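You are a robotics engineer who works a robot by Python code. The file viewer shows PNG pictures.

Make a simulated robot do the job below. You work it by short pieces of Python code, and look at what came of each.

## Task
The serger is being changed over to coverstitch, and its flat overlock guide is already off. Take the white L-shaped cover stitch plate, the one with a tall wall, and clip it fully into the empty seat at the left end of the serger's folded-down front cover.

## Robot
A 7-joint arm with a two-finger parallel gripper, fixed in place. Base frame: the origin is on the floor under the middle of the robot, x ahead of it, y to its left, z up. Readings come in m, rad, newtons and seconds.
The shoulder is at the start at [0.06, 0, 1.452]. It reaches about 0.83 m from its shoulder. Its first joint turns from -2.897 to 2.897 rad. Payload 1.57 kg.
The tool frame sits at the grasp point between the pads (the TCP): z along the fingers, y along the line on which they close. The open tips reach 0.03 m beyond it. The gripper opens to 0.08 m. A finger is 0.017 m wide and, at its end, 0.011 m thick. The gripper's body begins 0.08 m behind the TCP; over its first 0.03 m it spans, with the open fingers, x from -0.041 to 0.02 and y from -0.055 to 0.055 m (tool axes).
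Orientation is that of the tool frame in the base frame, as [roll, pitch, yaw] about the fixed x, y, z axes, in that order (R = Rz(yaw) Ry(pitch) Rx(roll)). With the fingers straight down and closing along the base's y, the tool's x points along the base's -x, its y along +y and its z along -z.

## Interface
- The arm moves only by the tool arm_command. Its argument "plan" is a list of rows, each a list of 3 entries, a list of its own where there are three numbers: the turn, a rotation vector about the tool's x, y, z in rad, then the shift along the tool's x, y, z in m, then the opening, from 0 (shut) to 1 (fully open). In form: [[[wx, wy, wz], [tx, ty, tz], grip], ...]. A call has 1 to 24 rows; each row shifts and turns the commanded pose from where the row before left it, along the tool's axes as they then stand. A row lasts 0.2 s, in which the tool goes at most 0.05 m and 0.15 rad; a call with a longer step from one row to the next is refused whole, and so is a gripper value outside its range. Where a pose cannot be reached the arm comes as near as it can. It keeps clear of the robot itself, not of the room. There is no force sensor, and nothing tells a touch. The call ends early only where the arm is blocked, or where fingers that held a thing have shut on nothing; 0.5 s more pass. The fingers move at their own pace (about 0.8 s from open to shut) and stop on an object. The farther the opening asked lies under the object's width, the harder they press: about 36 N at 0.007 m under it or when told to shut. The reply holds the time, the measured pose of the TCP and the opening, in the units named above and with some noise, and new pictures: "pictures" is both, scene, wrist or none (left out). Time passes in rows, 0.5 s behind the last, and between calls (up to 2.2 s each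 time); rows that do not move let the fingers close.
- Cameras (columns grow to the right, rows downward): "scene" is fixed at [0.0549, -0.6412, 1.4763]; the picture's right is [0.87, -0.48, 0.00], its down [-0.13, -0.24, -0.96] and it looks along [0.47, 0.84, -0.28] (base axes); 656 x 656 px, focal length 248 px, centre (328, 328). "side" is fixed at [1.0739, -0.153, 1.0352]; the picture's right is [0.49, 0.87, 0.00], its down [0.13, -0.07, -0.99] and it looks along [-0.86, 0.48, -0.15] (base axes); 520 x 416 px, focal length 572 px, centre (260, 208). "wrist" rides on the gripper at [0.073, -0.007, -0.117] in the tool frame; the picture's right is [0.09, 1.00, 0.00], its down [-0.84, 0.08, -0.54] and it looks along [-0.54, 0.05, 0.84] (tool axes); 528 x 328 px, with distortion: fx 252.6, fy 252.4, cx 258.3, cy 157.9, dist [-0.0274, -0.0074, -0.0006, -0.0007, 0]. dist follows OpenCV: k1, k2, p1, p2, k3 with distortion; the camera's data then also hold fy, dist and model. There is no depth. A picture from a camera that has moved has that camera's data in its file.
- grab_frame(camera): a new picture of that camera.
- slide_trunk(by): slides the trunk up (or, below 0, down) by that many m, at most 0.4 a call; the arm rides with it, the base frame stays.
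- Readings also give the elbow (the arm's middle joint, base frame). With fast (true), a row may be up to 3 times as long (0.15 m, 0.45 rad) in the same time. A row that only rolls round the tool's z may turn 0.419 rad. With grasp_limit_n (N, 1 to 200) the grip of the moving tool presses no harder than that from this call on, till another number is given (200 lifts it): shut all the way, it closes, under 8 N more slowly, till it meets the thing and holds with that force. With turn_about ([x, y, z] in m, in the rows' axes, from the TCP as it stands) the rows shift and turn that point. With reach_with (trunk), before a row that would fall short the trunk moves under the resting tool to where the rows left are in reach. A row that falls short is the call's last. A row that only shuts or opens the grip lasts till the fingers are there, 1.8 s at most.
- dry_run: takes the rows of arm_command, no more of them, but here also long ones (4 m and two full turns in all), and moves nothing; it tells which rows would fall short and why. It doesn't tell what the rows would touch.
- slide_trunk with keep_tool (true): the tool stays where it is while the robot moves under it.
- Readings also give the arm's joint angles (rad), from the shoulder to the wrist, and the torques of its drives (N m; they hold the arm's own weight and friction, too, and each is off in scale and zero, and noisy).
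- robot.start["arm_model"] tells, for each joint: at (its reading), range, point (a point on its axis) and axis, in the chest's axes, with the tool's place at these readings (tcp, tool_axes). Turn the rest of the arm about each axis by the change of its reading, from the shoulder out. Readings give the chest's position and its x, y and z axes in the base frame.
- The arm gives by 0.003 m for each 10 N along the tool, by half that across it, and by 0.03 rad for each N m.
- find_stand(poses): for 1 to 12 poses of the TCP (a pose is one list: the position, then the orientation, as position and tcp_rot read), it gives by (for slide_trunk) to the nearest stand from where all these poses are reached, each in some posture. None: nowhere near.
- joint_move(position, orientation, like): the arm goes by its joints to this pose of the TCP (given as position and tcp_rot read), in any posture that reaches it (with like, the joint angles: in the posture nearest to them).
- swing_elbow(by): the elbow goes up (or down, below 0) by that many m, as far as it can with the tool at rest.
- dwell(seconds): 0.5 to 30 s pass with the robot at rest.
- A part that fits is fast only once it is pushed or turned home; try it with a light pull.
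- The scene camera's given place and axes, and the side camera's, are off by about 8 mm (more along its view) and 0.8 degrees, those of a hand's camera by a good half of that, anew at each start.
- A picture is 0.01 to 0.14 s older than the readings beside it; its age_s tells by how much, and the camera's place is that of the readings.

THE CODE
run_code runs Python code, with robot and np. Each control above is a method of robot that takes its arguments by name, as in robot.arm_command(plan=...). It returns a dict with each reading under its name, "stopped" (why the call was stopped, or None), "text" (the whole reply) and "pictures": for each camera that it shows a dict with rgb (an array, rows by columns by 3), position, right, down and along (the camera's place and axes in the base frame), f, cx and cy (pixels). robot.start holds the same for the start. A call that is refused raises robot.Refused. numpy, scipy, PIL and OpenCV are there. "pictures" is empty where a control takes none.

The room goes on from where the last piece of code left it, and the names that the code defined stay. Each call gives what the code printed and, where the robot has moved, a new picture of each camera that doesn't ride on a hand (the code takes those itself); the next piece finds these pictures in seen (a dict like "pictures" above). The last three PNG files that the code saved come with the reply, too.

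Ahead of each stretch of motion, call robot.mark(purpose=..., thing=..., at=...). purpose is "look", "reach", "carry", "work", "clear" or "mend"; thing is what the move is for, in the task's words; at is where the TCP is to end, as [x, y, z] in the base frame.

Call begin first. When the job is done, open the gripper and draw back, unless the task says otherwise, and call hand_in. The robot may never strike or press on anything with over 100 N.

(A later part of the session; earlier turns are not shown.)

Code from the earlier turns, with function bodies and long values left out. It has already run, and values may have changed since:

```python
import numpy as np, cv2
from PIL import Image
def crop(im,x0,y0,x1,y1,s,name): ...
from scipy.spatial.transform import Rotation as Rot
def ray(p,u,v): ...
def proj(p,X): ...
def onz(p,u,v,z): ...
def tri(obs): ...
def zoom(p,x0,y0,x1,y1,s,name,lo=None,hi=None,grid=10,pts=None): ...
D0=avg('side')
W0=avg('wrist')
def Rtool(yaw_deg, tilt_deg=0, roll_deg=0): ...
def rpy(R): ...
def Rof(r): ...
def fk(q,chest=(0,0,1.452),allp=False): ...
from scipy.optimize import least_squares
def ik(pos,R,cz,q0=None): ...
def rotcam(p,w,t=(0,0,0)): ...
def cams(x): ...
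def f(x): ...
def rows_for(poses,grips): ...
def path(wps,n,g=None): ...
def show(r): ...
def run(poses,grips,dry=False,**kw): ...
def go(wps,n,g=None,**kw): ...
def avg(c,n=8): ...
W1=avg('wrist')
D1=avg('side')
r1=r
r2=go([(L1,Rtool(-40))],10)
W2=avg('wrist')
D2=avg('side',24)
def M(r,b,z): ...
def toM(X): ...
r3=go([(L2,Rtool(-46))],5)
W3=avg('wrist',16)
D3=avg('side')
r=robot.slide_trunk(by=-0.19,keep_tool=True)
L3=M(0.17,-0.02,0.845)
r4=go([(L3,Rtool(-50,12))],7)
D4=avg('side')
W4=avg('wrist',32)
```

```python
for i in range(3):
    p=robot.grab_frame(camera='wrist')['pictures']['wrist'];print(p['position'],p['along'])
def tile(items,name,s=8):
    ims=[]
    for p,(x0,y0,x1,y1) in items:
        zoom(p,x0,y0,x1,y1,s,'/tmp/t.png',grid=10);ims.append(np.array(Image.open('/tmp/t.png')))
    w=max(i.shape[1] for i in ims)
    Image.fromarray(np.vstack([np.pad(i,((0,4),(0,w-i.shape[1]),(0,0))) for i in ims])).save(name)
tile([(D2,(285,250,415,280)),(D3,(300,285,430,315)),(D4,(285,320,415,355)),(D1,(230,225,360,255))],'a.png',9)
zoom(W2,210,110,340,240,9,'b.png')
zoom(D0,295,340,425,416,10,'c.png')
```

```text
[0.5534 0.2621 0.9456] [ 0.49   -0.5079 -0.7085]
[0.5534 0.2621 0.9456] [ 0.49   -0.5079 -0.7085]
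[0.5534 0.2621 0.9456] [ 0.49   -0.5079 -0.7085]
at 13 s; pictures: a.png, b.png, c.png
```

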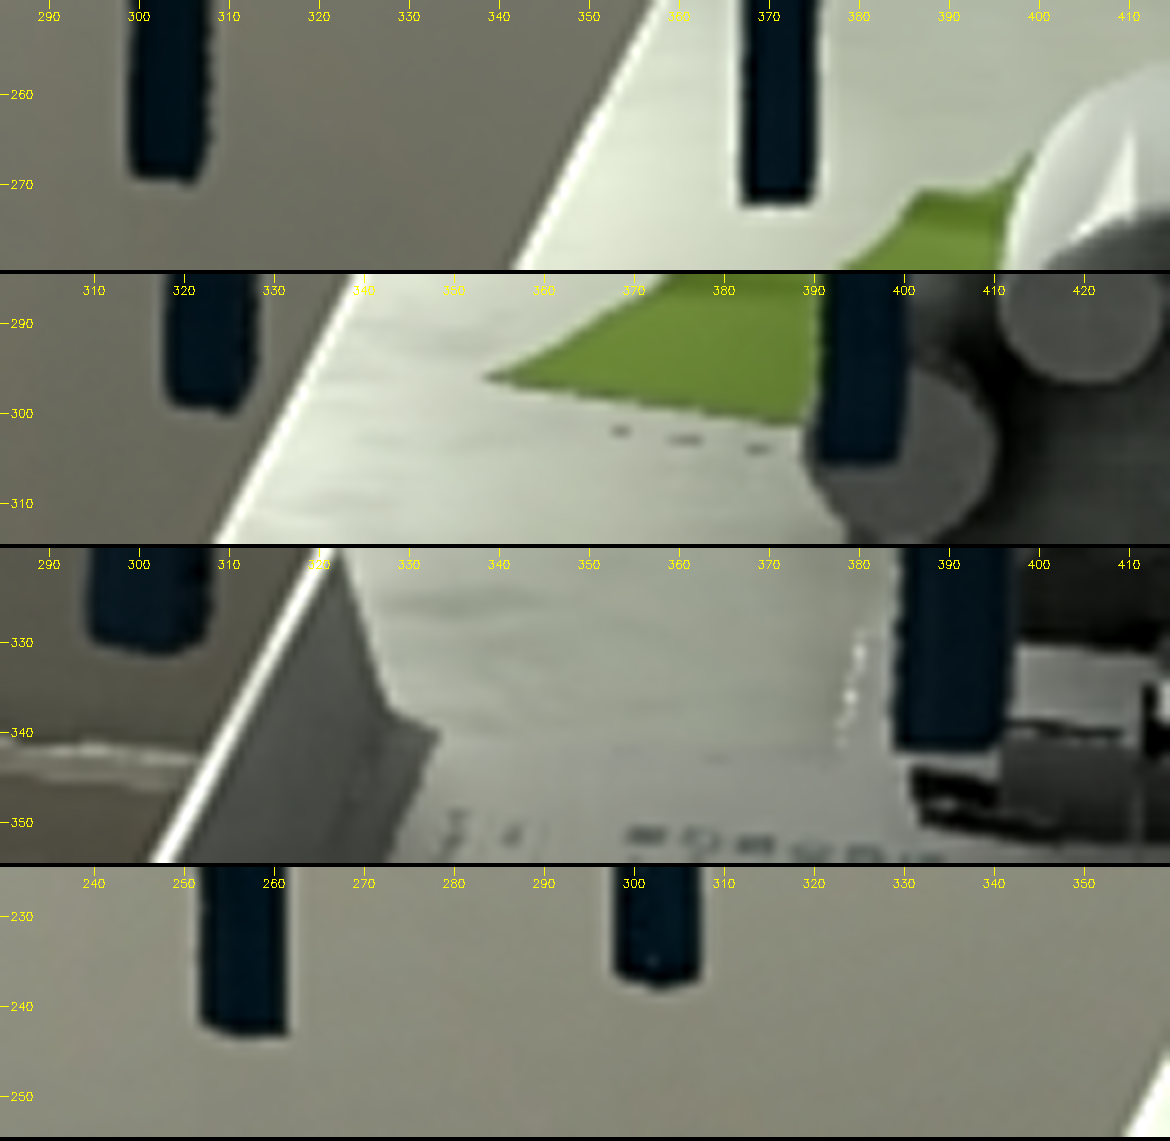

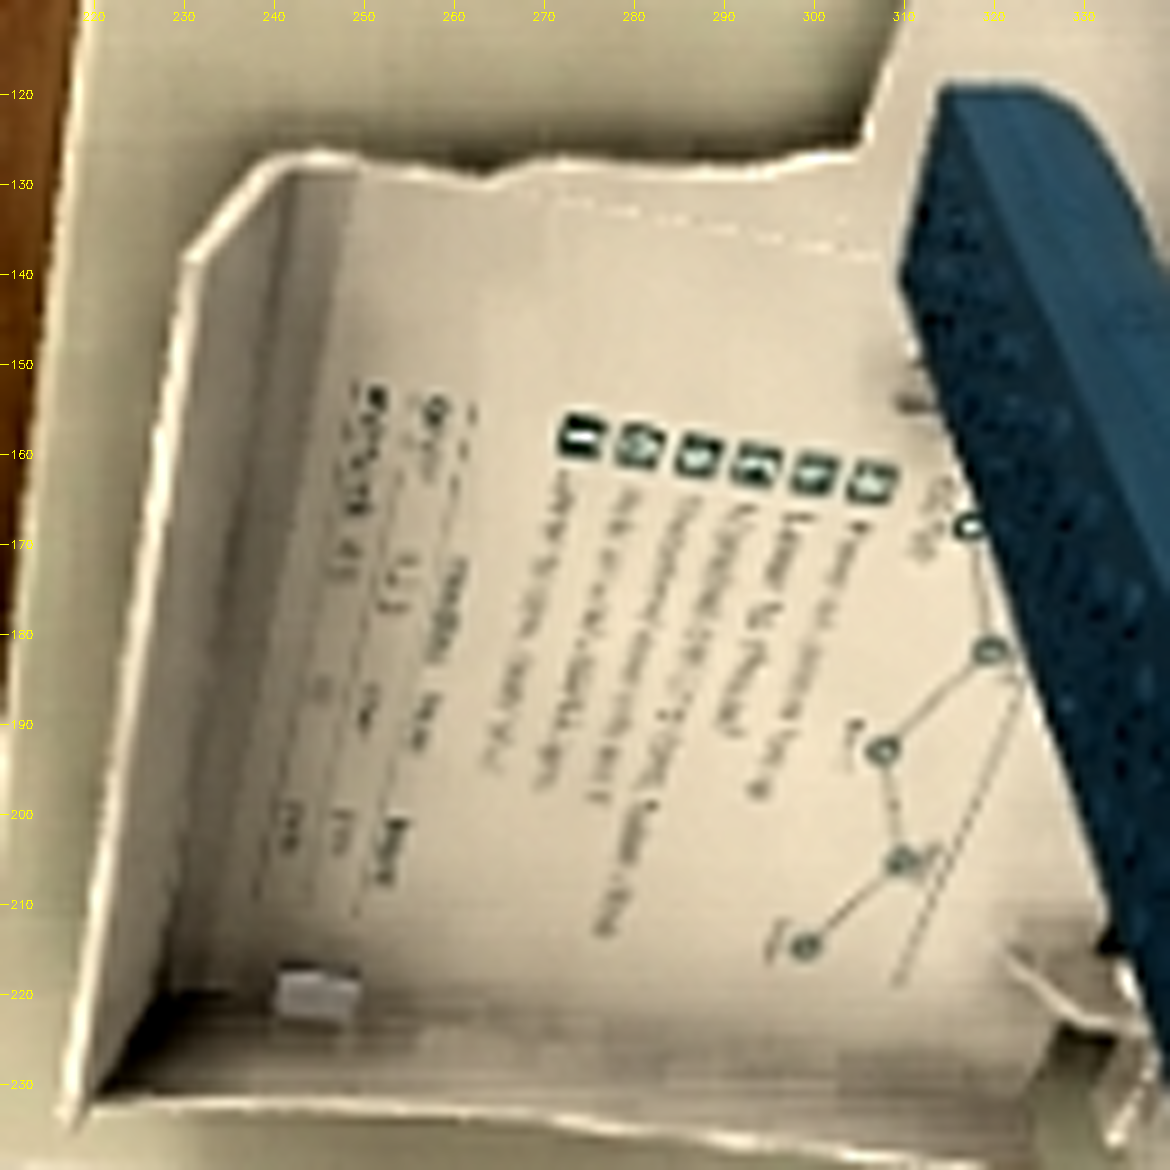

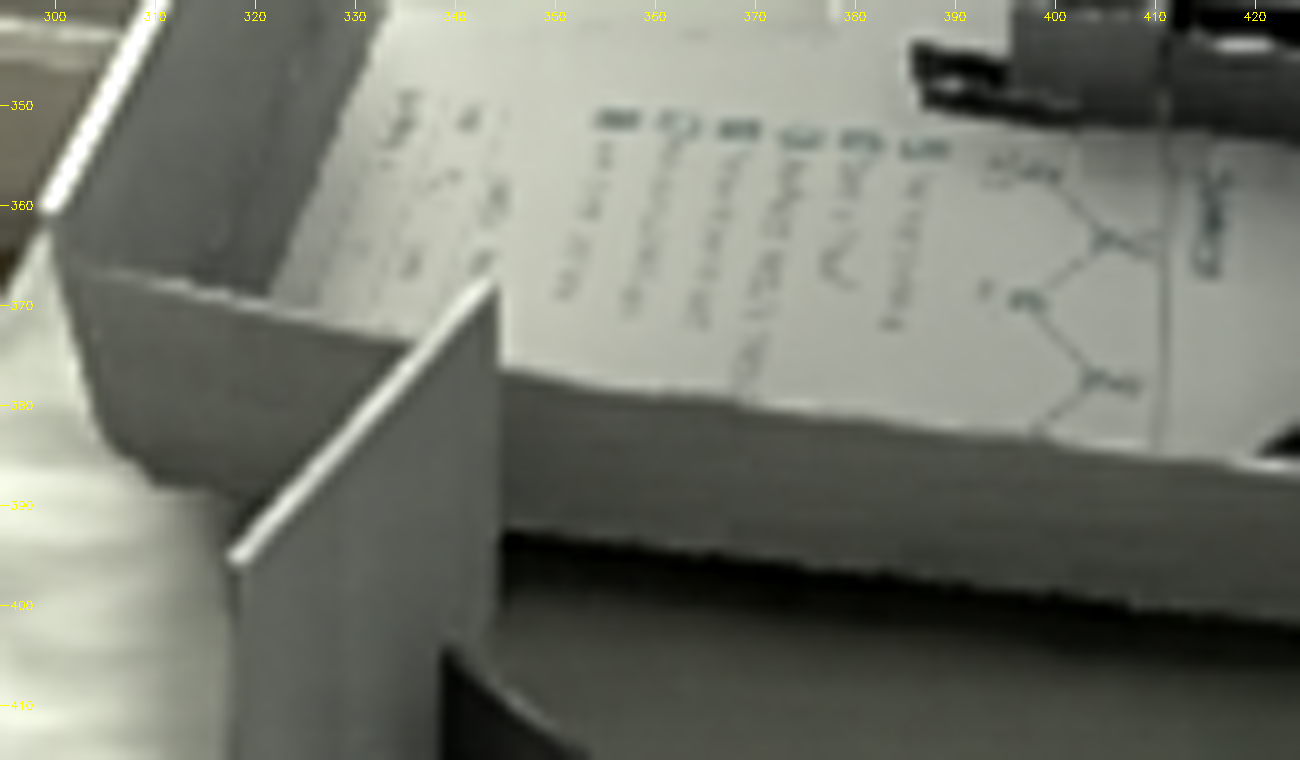

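```python
def Tm(p,R): T=np.eye(4);T[:3,:3]=R;T[:3,3]=p;return T
def Tcam(p): return Tm(p['position'],Rot.from_matrix(np.stack([p['right'],p['down'],p['along']],1)).as_matrix())
views={'0':(W0,robot.start),'1':(W1,r1),'2':(W2,r2),'3':(W3,r3),'4':(W4,r4)}
mounts=[np.linalg.inv(Tm(r['position'],Rof(r)))@Tcam(w) for w,r in views.values()]
for m in mounts: print(m[:3,3],Rot.from_matrix(m[:3,:3]).as_rotvec())
MT=Tm(np.mean([m[:3,3] for m in mounts],0),Rot.from_matrix([m[:3,:3] for m in mounts]).mean().as_matrix())
def dT(x): return Tm(x[3:6],Rot.from_rotvec(x[:3]).as_matrix())
def setcam(p,T):
    q=dict(p);q['position']=T[:3,3];q['right'],q['down'],q['along']=T[:3,:3].T;return q
obs={'c1':{'3':(307.9,132.5),'2':(317.3,167.9),'0':(231.3,201.6),'D':(399,356.7)},
'c2':{'2':(319.5,181.9),'0':(228.2,207.7),'D':(405,363.3)},
'c3':{'3':(300.8,166.4),'2':(307.7,192.8),'0':(219.2,209.3),'D':(397.3,369.6)},
'c4':{'3':(305.7,182.2),'2':(309.7,205.2),'0':(215.8,215.6),'D':(404.3,377.2)},
'c5':{'3':(294.7,194.9),'2':(299,214.6),'0':(207.4,216.6),'4':(324.8,14.5)},
'f':{'3':(252.8,124.6),'2':(274.2,158),'D':(356.3,351.4),'0':(216.8,187.1)},
'a':{'3':(293.6,127.7),'2':(306.4,163.2),'D':(387,354.3),'0':(228.3,196.8)},
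'le':{'3':(307.8,200.3),'2':(309.2,219.2),'4':(343.8,25)},
'rr':{'3':(329.6,224),'4':(376,61),'D':(437,388),'0':(211,236)},
'fr':{'3':(198.5,225.5),'4':(185,65.5),'2':(217.3,234.5),'D':(299.5,360.5),'0':(162,205.5)},
'fl':{'3':(188.3,96.5),'2':(230.5,138),'D':(322,318)},
'n':{'3':(285,77.3),'2':(305.3,126),'0':(240,182.3),'D':(377.5,342)},
'n2':{'3':(292.5,14.3),'2':(318.5,82),'0':(256.5,172),'D':(380,328.5)},
'k1':{'3':(225.7,203.6),'4':(224,37.3),'2':(240.7,217.3)},'k2':{'3':(236.3,203.6),'4':(239,37.3),'2':(249.3,218.2)},
'cloth':{'D':(353.5,296),'0':(309.5,101)},
'pl':{'D':(343.8,367.7),'4':(257.5,136.7)},'pr':{'D':(318.3,395.3),'4':(243.5,185.5)}}
tips=[('0',(303,133.6),(255.6,134.2)),('1',(302.7,237),(256.6,242.5)),('2',(371,271.9),(303.2,269)),('3',(394.8,305),(323,298.8)),('4',(390,341),(301,329.8))]
wfing=[((0.0085,0.04,0.03),(314.3,119)),((-0.0085,0.04,0.03),(309.5,140.5)),((0.0085,-0.04,0.03),(188.7,107.3)),((-0.0085,-0.04,0.03),(190.5,130))]
def BA(verbose=True):
    global CAM,TOOL,PT,MOUNT
    vn=list(views);names=list(obs);nv=len(vn)
    T0={k:Tcam(views[k][0])@np.linalg.inv(MT) for k in vn}
    def unpack(x):
        Mo=MT@dT(x[:6]);Tl={k:T0[k]@dT(x[12+6*i:18+6*i]) for i,k in enumerate(vn)}
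        C={k:setcam(views[k][0],Tl[k]@Mo) for k in vn};C['D']=setcam(D0,Tcam(D0)@dT(x[6:12]));return Mo,Tl,C
    n0=12+6*nv;_,_,C=unpack(np.zeros(n0))
    X0=np.array([tri([(C[c],*uv) for c,uv in obs[n].items()])[0] for n in names])
    def f(x):
        Mo,Tl,C=unpack(x);r=[x[:12]/np.repeat([0.007,0.004,0.012,0.008],3),x[12:n0]/np.tile(np.repeat([0.0015,0.0005],3),nv)]
        for k,a,b in tips:
            for sg,uv in((1,a),(-1,b)): r.append((proj(C['D'],(Tl[k]@[0,sg*0.0455,0.03,1])[:3])[0]-uv)/0.7)
        cw=setcam(W0,Mo)
        for X,uv in wfing: r.append((proj(cw,X)[0]-uv)/1.2)
        for X,n in zip(x[n0:].reshape(-1,3),names):
            for c,uv in obs[n].items(): r.append((proj(C[c],X)[0]-uv)/0.4)
        return np.concatenate(r)
    s=least_squares(f,np.r_[np.zeros(n0),X0.ravel()],loss='soft_l1',x_scale=0.001)
    MOUNT,TOOL,CAM=unpack(s.x);PT=dict(zip(names,s.x[n0:].reshape(-1,3)))
    if verbose:
        print(s.x[:n0].reshape(-1,6));print(np.round(s.fun[n0:n0+4*len(tips)+8],1))
        for n in names: print(n,toM(PT[n]),{c:np.round(proj(CAM[c],PT[n])[0]-uv,1).tolist() for c,uv in obs[n].items()})
BA()
```

```text
[ 0.072  -0.0059 -0.1179] [-0.4625 -0.4202  1.4342]
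[ 0.0722 -0.0068 -0.1178] [-0.4651 -0.4218  1.4314]
[ 0.0722 -0.0076 -0.1179] [-0.4649 -0.4221  1.4345]
[ 0.0728 -0.0058 -0.119 ] [-0.4628 -0.4214  1.4349]
[ 0.0718 -0.007  -0.1173] [-0.4636 -0.4232  1.4348]
[[-0.006  -0.0018 -0.0076  0.005   0.002  -0.0045]
 [ 0.0072  0.0008  0.0028 -0.0067  0.0071  0.0063]
 [ 0.0002 -0.0006 -0.001  -0.0002 -0.0001 -0.0001]
 [-0.      0.      0.      0.     -0.     -0.0001]
 [-0.0001  0.0002  0.0006  0.0002  0.0005  0.0003]
 [ 0.0003  0.     -0.0002 -0.0002 -0.0005  0.0003]
 [-0.0002  0.0001  0.0003  0.0001 -0.     -0.0007]]
[-0.   0.2  0.4  0.1 -0.2  0.3  0.2  0.  -0.4 -0.2  0.8 -0.3  0.2 -0.6
  0.3 -0.9 -0.3  0.5  0.2 -0.1 -1.  -0.6 -1.4  0.3  1.3 -0.5  0.7  0.3]
c1 [0.049  0.0284 0.7488] {'3': [0.1, 0.1], '2': [0.0, -0.0], '0': [0.3, 0.0], 'D': [-0.4, 0.1]}
c2 [0.0675 0.0371 0.7493] {'2': [-0.2, -0.1], '0': [-0.1, 0.0], 'D': [0.3, -0.1]}
c3 [0.0873 0.0291 0.7488] {'3': [0.1, -0.0], '2': [-0.1, -0.0], '0': [0.1, 0.1], 'D': [-0.1, 0.0]}
c4 [0.1065 0.0379 0.7492] {'3': [0.1, 0.0], '2': [-0.1, 0.1], '0': [0.1, -0.2], 'D': [-0.0, -0.0]}
c5 [0.1254 0.0295 0.7489] {'3': [-0.0, 0.0], '2': [-0.1, -0.1], '0': [0.2, 0.2], '4': [0.0, 0.0]}
f [ 0.0462 -0.0231  0.7487] {'3': [0.1, -0.0], '2': [-0.0, 0.0], 'D': [-0.0, -0.1], '0': [-0.2, -0.2]}
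a [0.0454 0.0142 0.7488] {'3': [-0.0, -0.0], '2': [0.0, 0.0], 'D': [-0.1, 0.1], '0': [0.3, 0.3]}
le [0.132  0.0454 0.7482] {'3': [-0.2, -0.1], '2': [-0.3, 0.1], '4': [0.3, 0.0]}
rr [0.1522 0.0721 0.7623] {'3': [-0.2, -0.0], '4': [0.1, 0.1], 'D': [0.1, -0.1], '0': [0.2, -0.4]}
fr [ 0.1553 -0.0706  0.7754] {'3': [-0.2, 0.0], '4': [0.0, -0.2], '2': [-0.1, 0.5], 'D': [0.1, 0.3], '0': [0.2, 0.3]}
fl [ 0.0149 -0.0733  0.7766] {'3': [-0.1, 0.1], '2': [0.6, -0.1], 'D': [-0.6, -0.0]}
n [ 0.0016 -0.0005  0.7466] {'3': [-0.2, 0.1], '2': [0.1, -0.4], '0': [-0.7, 0.4], 'D': [0.5, -0.0]}
n2 [-0.0447 -0.0022  0.7484] {'3': [-0.1, -0.2], '2': [0.4, 0.2], '0': [-0.6, -0.1], 'D': [-0.1, 0.1]}
k1 [ 0.1431 -0.0444  0.7519] {'3': [0.4, -0.1], '4': [-0.3, 0.1], '2': [0.1, 0.0]}
k2 [ 0.1431 -0.033   0.751 ] {'3': [0.2, 0.1], '4': [-0.2, 0.0], '2': [0.1, -0.2]}
cloth [-0.2116 -0.0605  0.7413] {'D': [0.1, -0.0], '0': [-0.1, -0.1]}
pl [ 0.2042 -0.0159  0.795 ] {'D': [-0.1, -0.0], '4': [0.1, -0.0]}
pr [ 0.2678 -0.0284  0.7951] {'D': [0.1, 0.0], '4': [-0.1, 0.0]}
at 13 s; pictures: none, as the robot has not moved
```

```python
YAW=-45.0
rv=np.array([np.cos(np.radians(YAW)),np.sin(np.radians(YAW)),0]);bv=np.array([-rv[1],rv[0],0])
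N=PT['n'].copy();N[2]=0
def ortho(p,O,ex,ey,xr,yr,name,s=10,lo=None,hi=None,gray=False,ret=False,lines=None):
    xs=np.arange(xr[0],xr[1],1/s);ys=np.arange(yr[1],yr[0],-1/s)
    gx,gy=np.meshgrid(xs,ys);X=O+gx[...,None]*1e-3*ex+gy[...,None]*1e-3*ey
    uv=proj(p,X.reshape(-1,3)).reshape(*gx.shape,2).astype(np.float32)
    im=cv2.remap(p['f32'].astype(np.float32),uv[...,0],uv[...,1],cv2.INTER_CUBIC)
    v=im[im.sum(2)>0]
    lo=np.percentile(v,1 if lo is None else lo);hi=np.percentile(v,99.8 if hi is None else hi)
    im=np.ascontiguousarray((np.clip((im-lo)/(hi-lo),0,1)*255).astype(np.uint8))
    for x in range(int(np.ceil(xr[0]/5))*5,int(xr[1]),5):
        u=int((x-xr[0])*s);cv2.line(im,(u,0),(u,8),(255,0,0),1)
        if x%10==0: cv2.putText(im,str(x),(u-10,22),0,0.45,(255,0,0),1)
        for y in range(int(np.ceil(yr[0]/10))*10,int(yr[1]),10):
            if x%10==0: cv2.circle(im,(u,int((yr[1]-y)*s)),1,(255,0,0),-1)
    for y in range(int(np.ceil(yr[0]/5))*5,int(yr[1]),5):
        v=int((yr[1]-y)*s);cv2.line(im,(0,v),(8,v),(255,0,0),1)
        if y%10==0: cv2.putText(im,str(y),(10,v+4),0,0.45,(255,0,0),1)
    if ret: return im
    Image.fromarray(im).save(name)
pe=PT['pr']-PT['pl'];pe[2]=0;pe/=np.linalg.norm(pe);pn=np.array([-pe[1],pe[0],0]);print(np.degrees(np.arctan2(pe[1],pe[0])),PT['pl'],PT['pr'])
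PO=PT['pl'].copy();PO[2]=0
ez=np.array([0,0,1.])
ortho(CAM['4'],PO+0.742*ez,pe,pn,(-15,100),(-20,80),'a.png')
ortho(CAM['3'],M(0,0,0.7488),rv,bv,(-60,55),(-20,80),'b.png',lo=8)
ortho(CAM['2'],M(0,0,0.7488),rv,bv,(-60,55),(-20,80),'c.png',lo=20)
```

```text
-57.09580818890783 [0.6466 0.1705 0.795 ] [0.6818 0.1161 0.7951]
at 13 s; pictures: a.png, b.png, c.png
```

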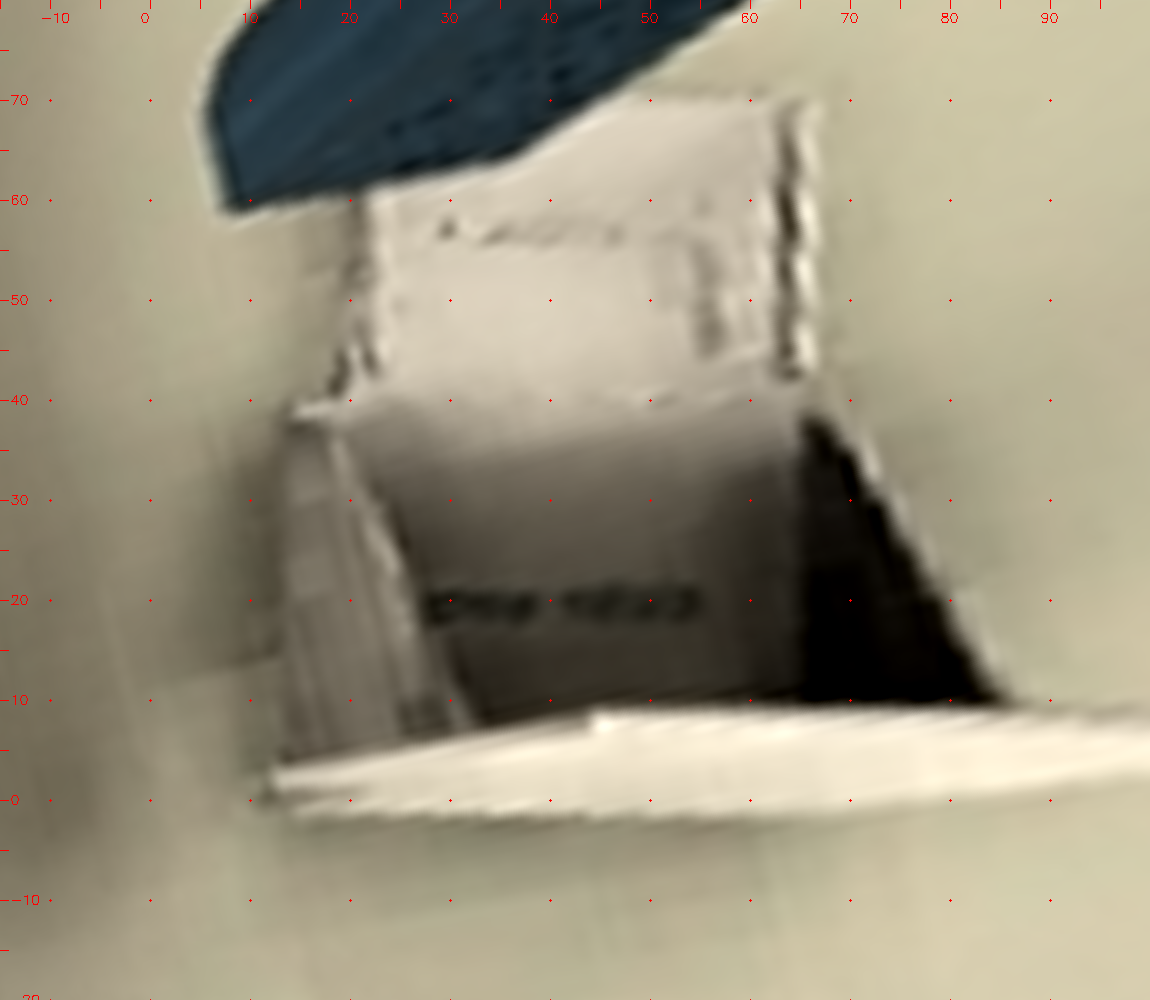

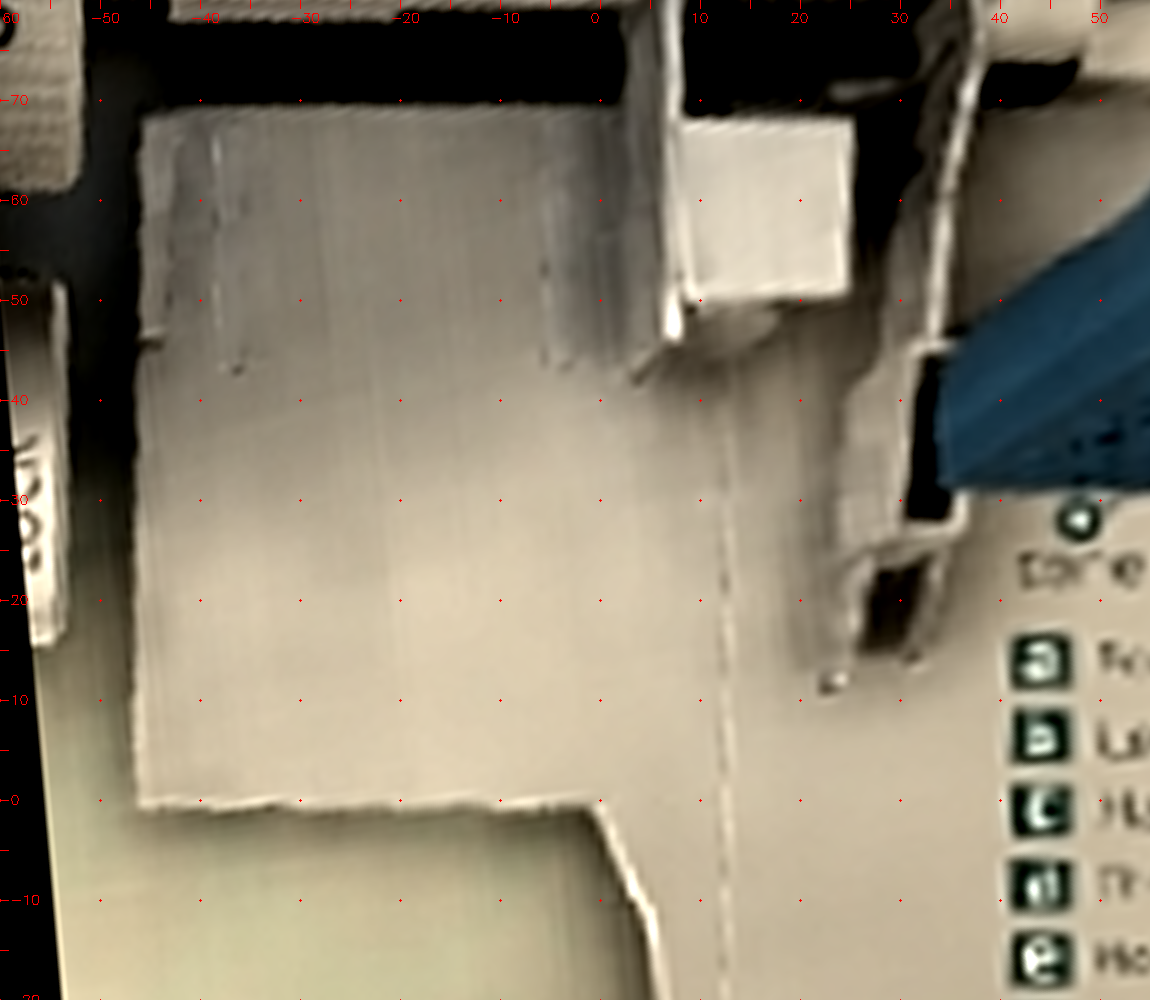

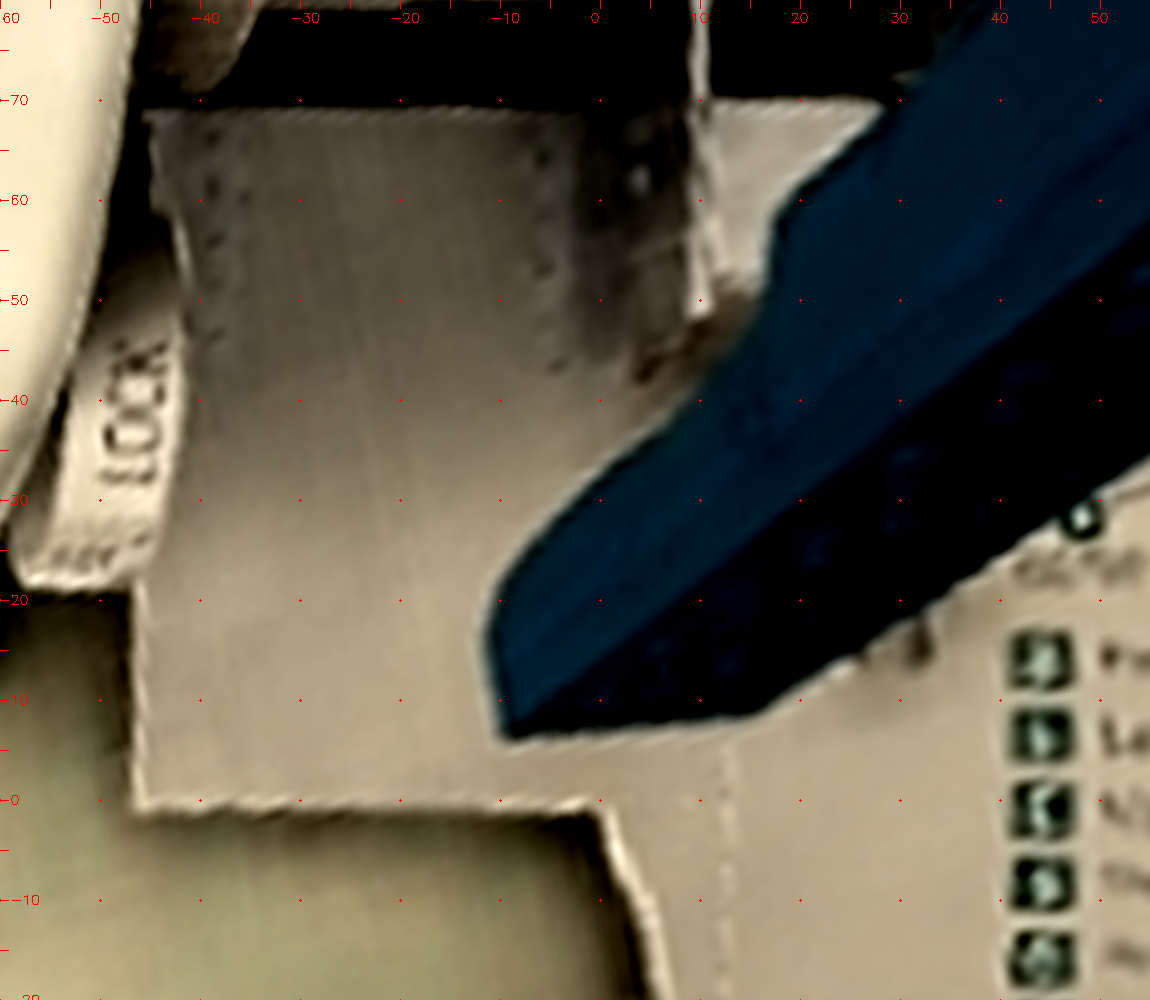

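```python
def PL(x,y,z): return PO+x*pe+y*pn+z*ez
RG=Rtool(-57.1,10,-5); G=PL(0.030,-0.0037,0.783); PG=G-0.055*RG[:,2]
print(G,PG,RG[:,2]@pn,RG[:,1]@pe,ik(G,RG,1.082,r4['joint angles']))
go([(PG,RG),(G,RG)],12,g=0.3,dry=True)
robot.mark(purpose='reach',thing='cover stitch plate',at=G.tolist())
r5=go([(PG,RG)],5,g=0.3)
W5=avg('wrist',32);D5=avg('side')
zoom(W5,0,0,528,328,2,'a.png',grid=50)
zoom(W5,230,60,350,160,10,'b.png',grid=10)
```

```text
[0.6598 0.1433 0.783 ] [0.6506 0.1488 0.837 ] 0.08581894668987394 7.28825057828592e-05 (array([-0.4415,  1.1815,  0.551 ,  0.5933, -0.6322, -1.5451,  1.1398]), np.float64(7.958499629188466e-08))
every row is in reach
t 14.6 stopped None pos [0.6505, 0.1493, 0.8369] err mm [-0.1  0.5 -0.1] rot err [0.    0.007 0.002] w 0.0237
 q [-0.49, 1.199, 0.543, 0.757, -0.641, -1.705, 1.094] tau [0.09, 18.65, -3.86, 3.66, -0.18, 0.04, -0.08] chest [-0.0009, 0.0004, 1.0819] elbow [0.3221, 0.1218, 0.9967]
at 15 s; pictures: scene, side, a.png, b.png
```

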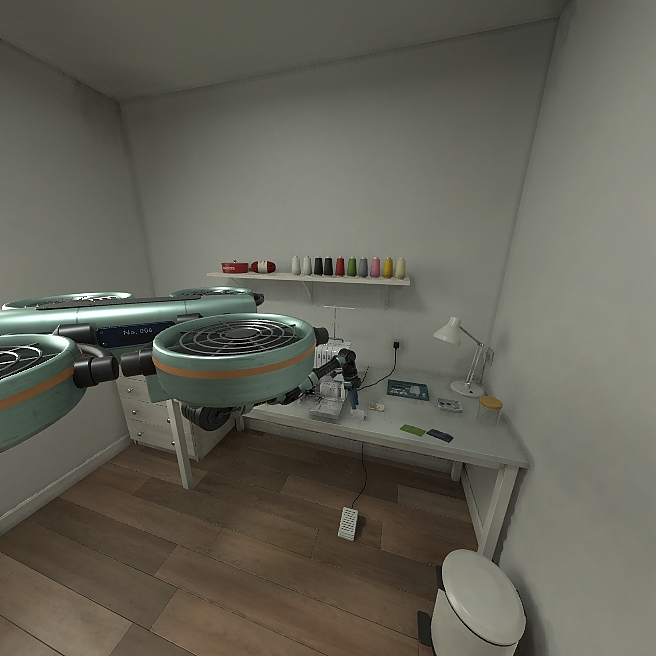

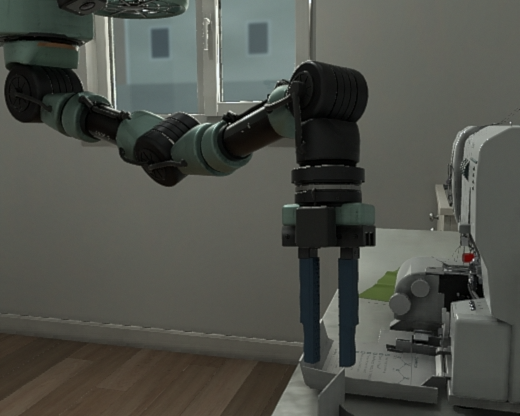

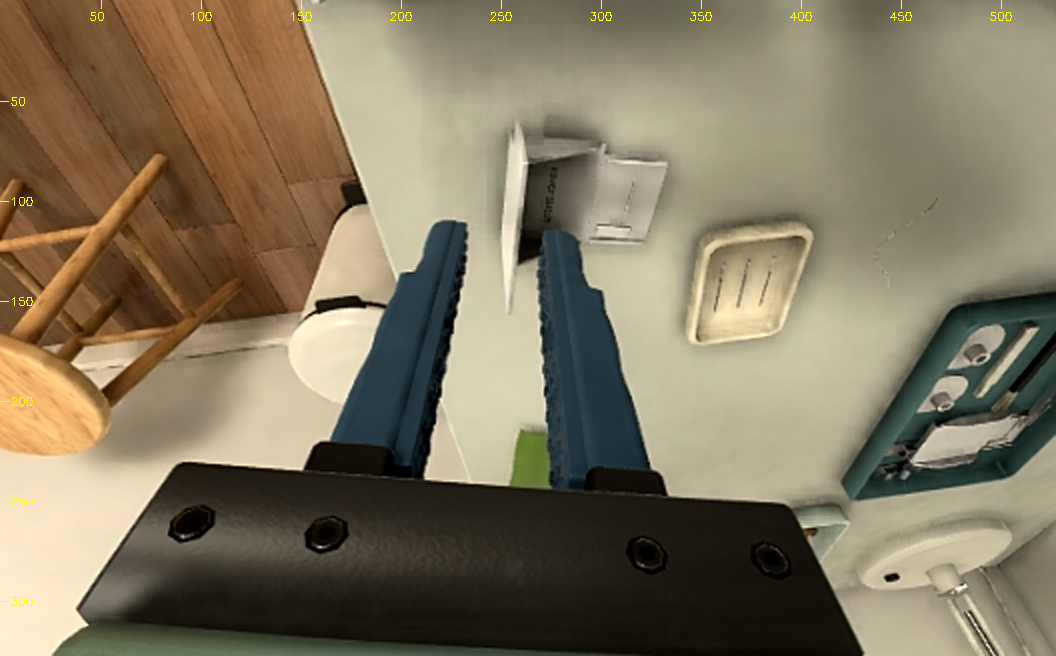

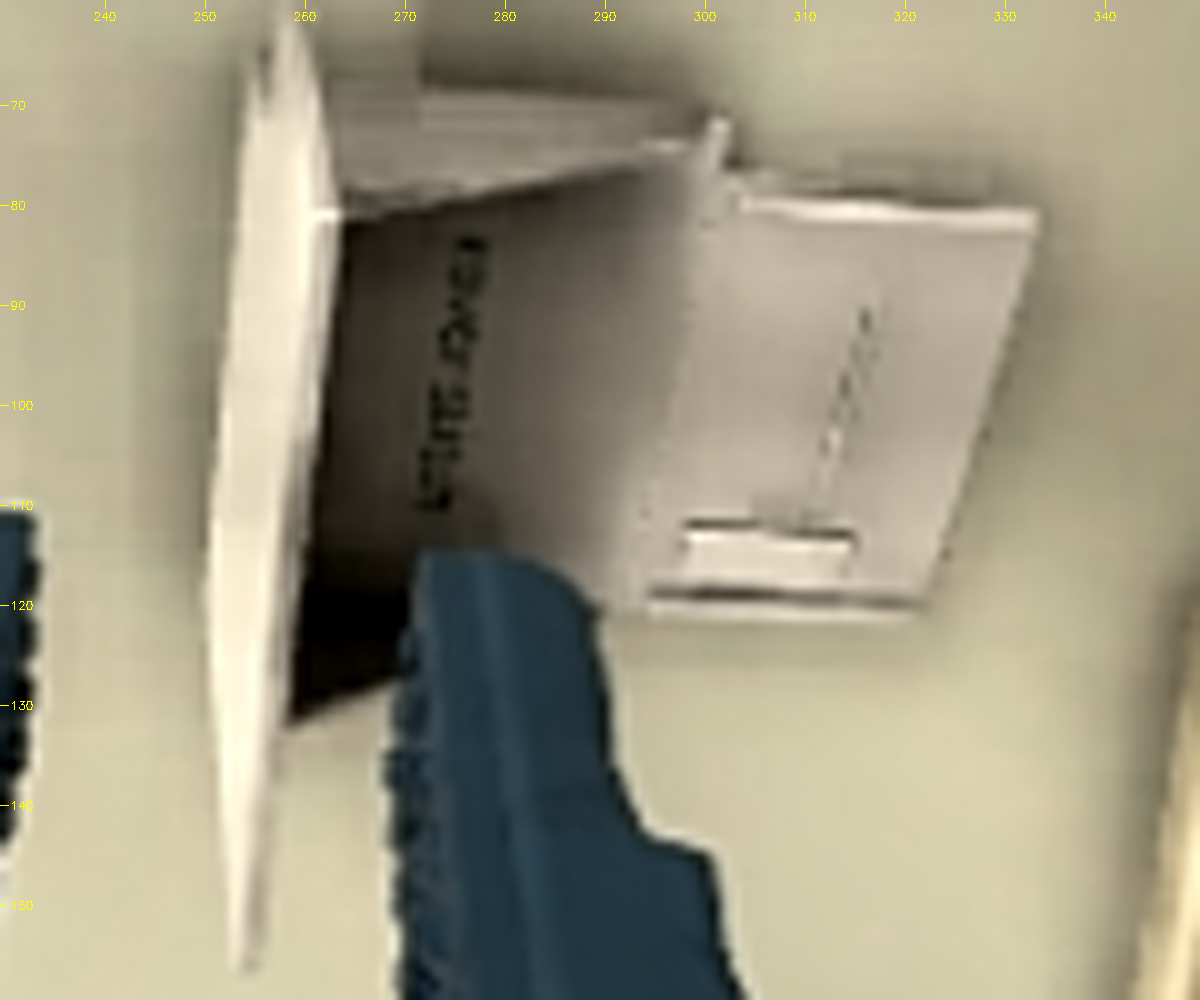

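```python
views['5']=(W5,r5)
obs['pl']['5']=(262,80.8);obs['pr']['5']=(254.3,156.3)
obs.update({'trf':{'4':(305,159.7),'5':(321.3,121.2)},'trn':{'4':(283,155.7),'5':(294.3,120.3)},'step':{'4':(293.3,120.7),'5':(301.7,71.5)},
'gr':{'4':(251.5,162.3),'5':(258.5,132),'D':(339,404.5)},'txt':{'4':(265.5,145.5),'5':(272.8,110.5)}})
BA(False)
def toP(X): X=np.array(X)-PO; return np.array([X@pe,X@pn,X[2]])
for n in ['pl','pr','trf','trn','step','gr','txt']: print(n,toP(PT[n])*1e3,{c:np.round(proj(CAM[c],PT[n])[0]-uv,1).tolist() for c,uv in obs[n].items()})
print(toP(TOOL['5'][:3,3]),toP(PG),toM(PT['n']),toM(PT['c1']))
ortho(CAM['5'],PO+0.742*ez,pe,pn,(-5,85),(-10,80),'a.png',s=12)
zoom(W5,285,65,340,128,16,'b.png',lo=np.percentile(W5['f32'][65:128,290:340],8))
zoom(W5,430,170,528,250,10,'c.png')
```

```text
pl [ -0.2213   0.0934 795.5764] {'D': [0.0, -0.1], '4': [0.0, -0.4], '5': [-0.0, 0.2]}
pr [ 65.0562   0.3076 795.883 ] {'D': [0.3, 0.1], '4': [-0.0, 0.1], '5': [-0.3, 0.0]}
trf [ 60.7323  67.8668 748.09  ] {'4': [0.0, 0.0], '5': [-0.0, -0.0]}
trn [ 62.1234  41.8247 746.5181] {'4': [-0.2, -0.1], '5': [0.2, 0.0]}
step [ 14.4137  39.2115 743.5004] {'4': [0.3, 0.1], '5': [-0.2, -0.0]}
gr [ 48.0488   4.1131 780.5407] {'4': [-0.1, 1.2], '5': [0.9, -3.8], 'D': [-9.5, 0.0]}
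txt [ 53.4748  19.5898 744.5399] {'4': [0.2, 0.0], '5': [-0.1, -0.0]}
[ 0.02   -0.008   0.8374] [ 0.0204 -0.0084  0.837 ] [0.0001 0.0001 0.7468] [0.048  0.0283 0.7491]
at 15 s; pictures: a.png, b.png, c.png
```

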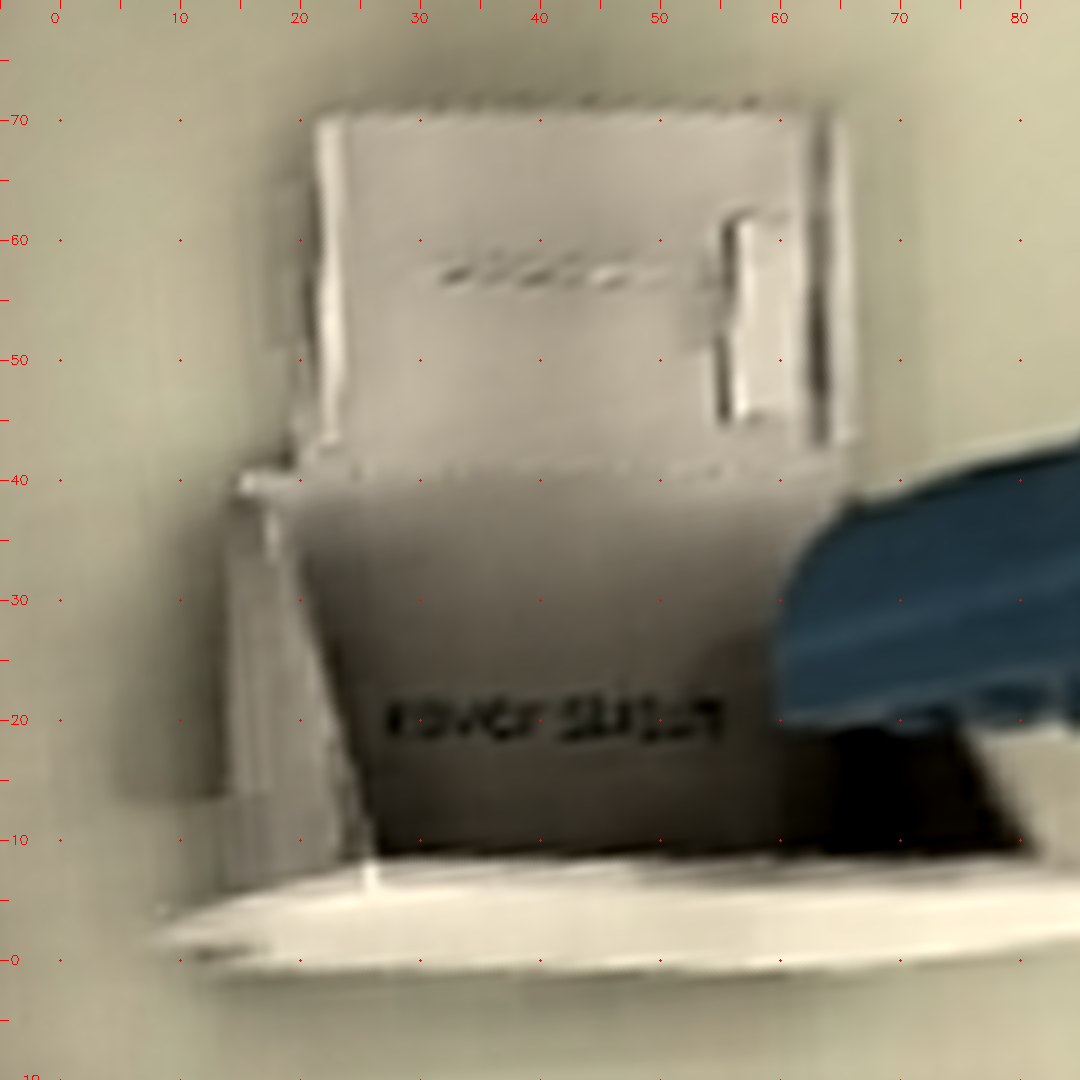

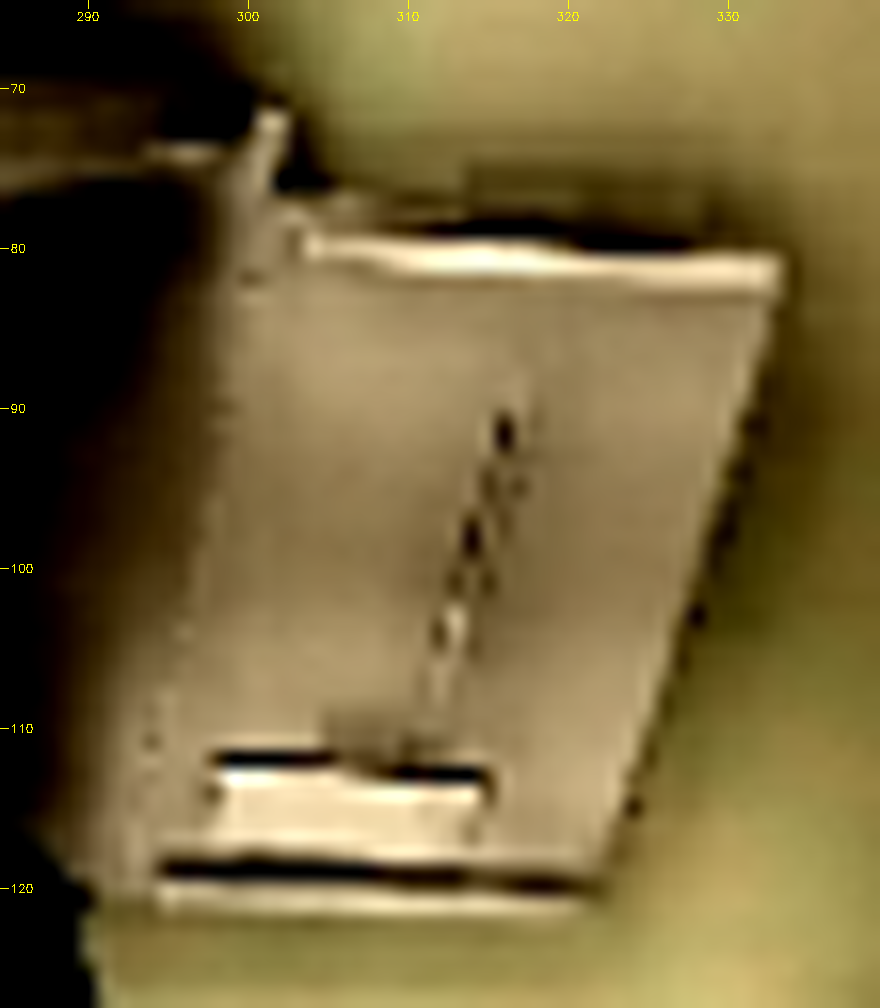

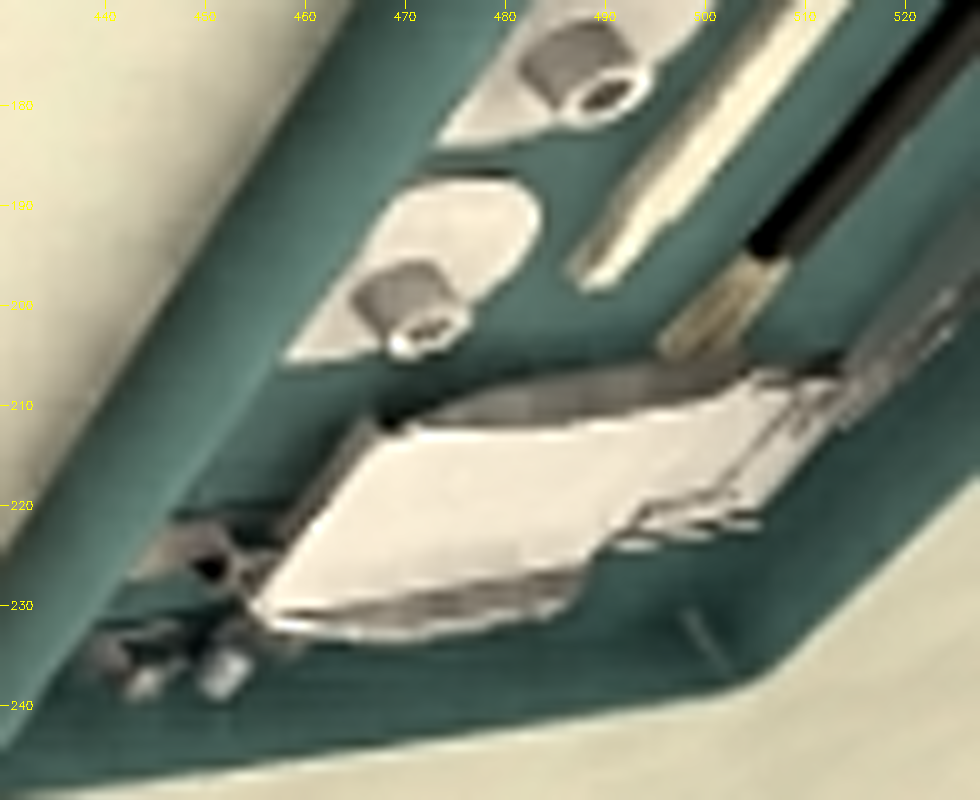

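```python
del obs['gr']
robot.mark(purpose='reach',thing='cover stitch plate',at=G.tolist())
ps,gs=path([(G,RG)],5)
r6=run(ps+[ps[-1]]*2,gs+[0.3,0.0])
W6=avg('wrist',32);D6=avg('side')
zoom(W6,0,0,528,328,2,'a.png',grid=50)
zoom(W6,230,65,380,190,8,'b.png',grid=10)
zoom(D6,280,320,400,416,8,'c.png',grid=10)
```

```text
t 16.5 stopped None pos [0.6591, 0.1444, 0.783] err mm [-0.7  1.1  0. ] rot err [-0.001 -0.002  0.001] w 0.0011
 q [-0.447, 1.171, 0.543, 0.611, -0.625, -1.55, 1.143] tau [0.31, 20.16, -3.41, 3.31, -0.18, 0.05, 0.0] chest [-0.0009, 0.0004, 1.0819] elbow [0.324, 0.1115, 0.9913]
at 17 s; pictures: scene, side, a.png, b.png, c.png
```

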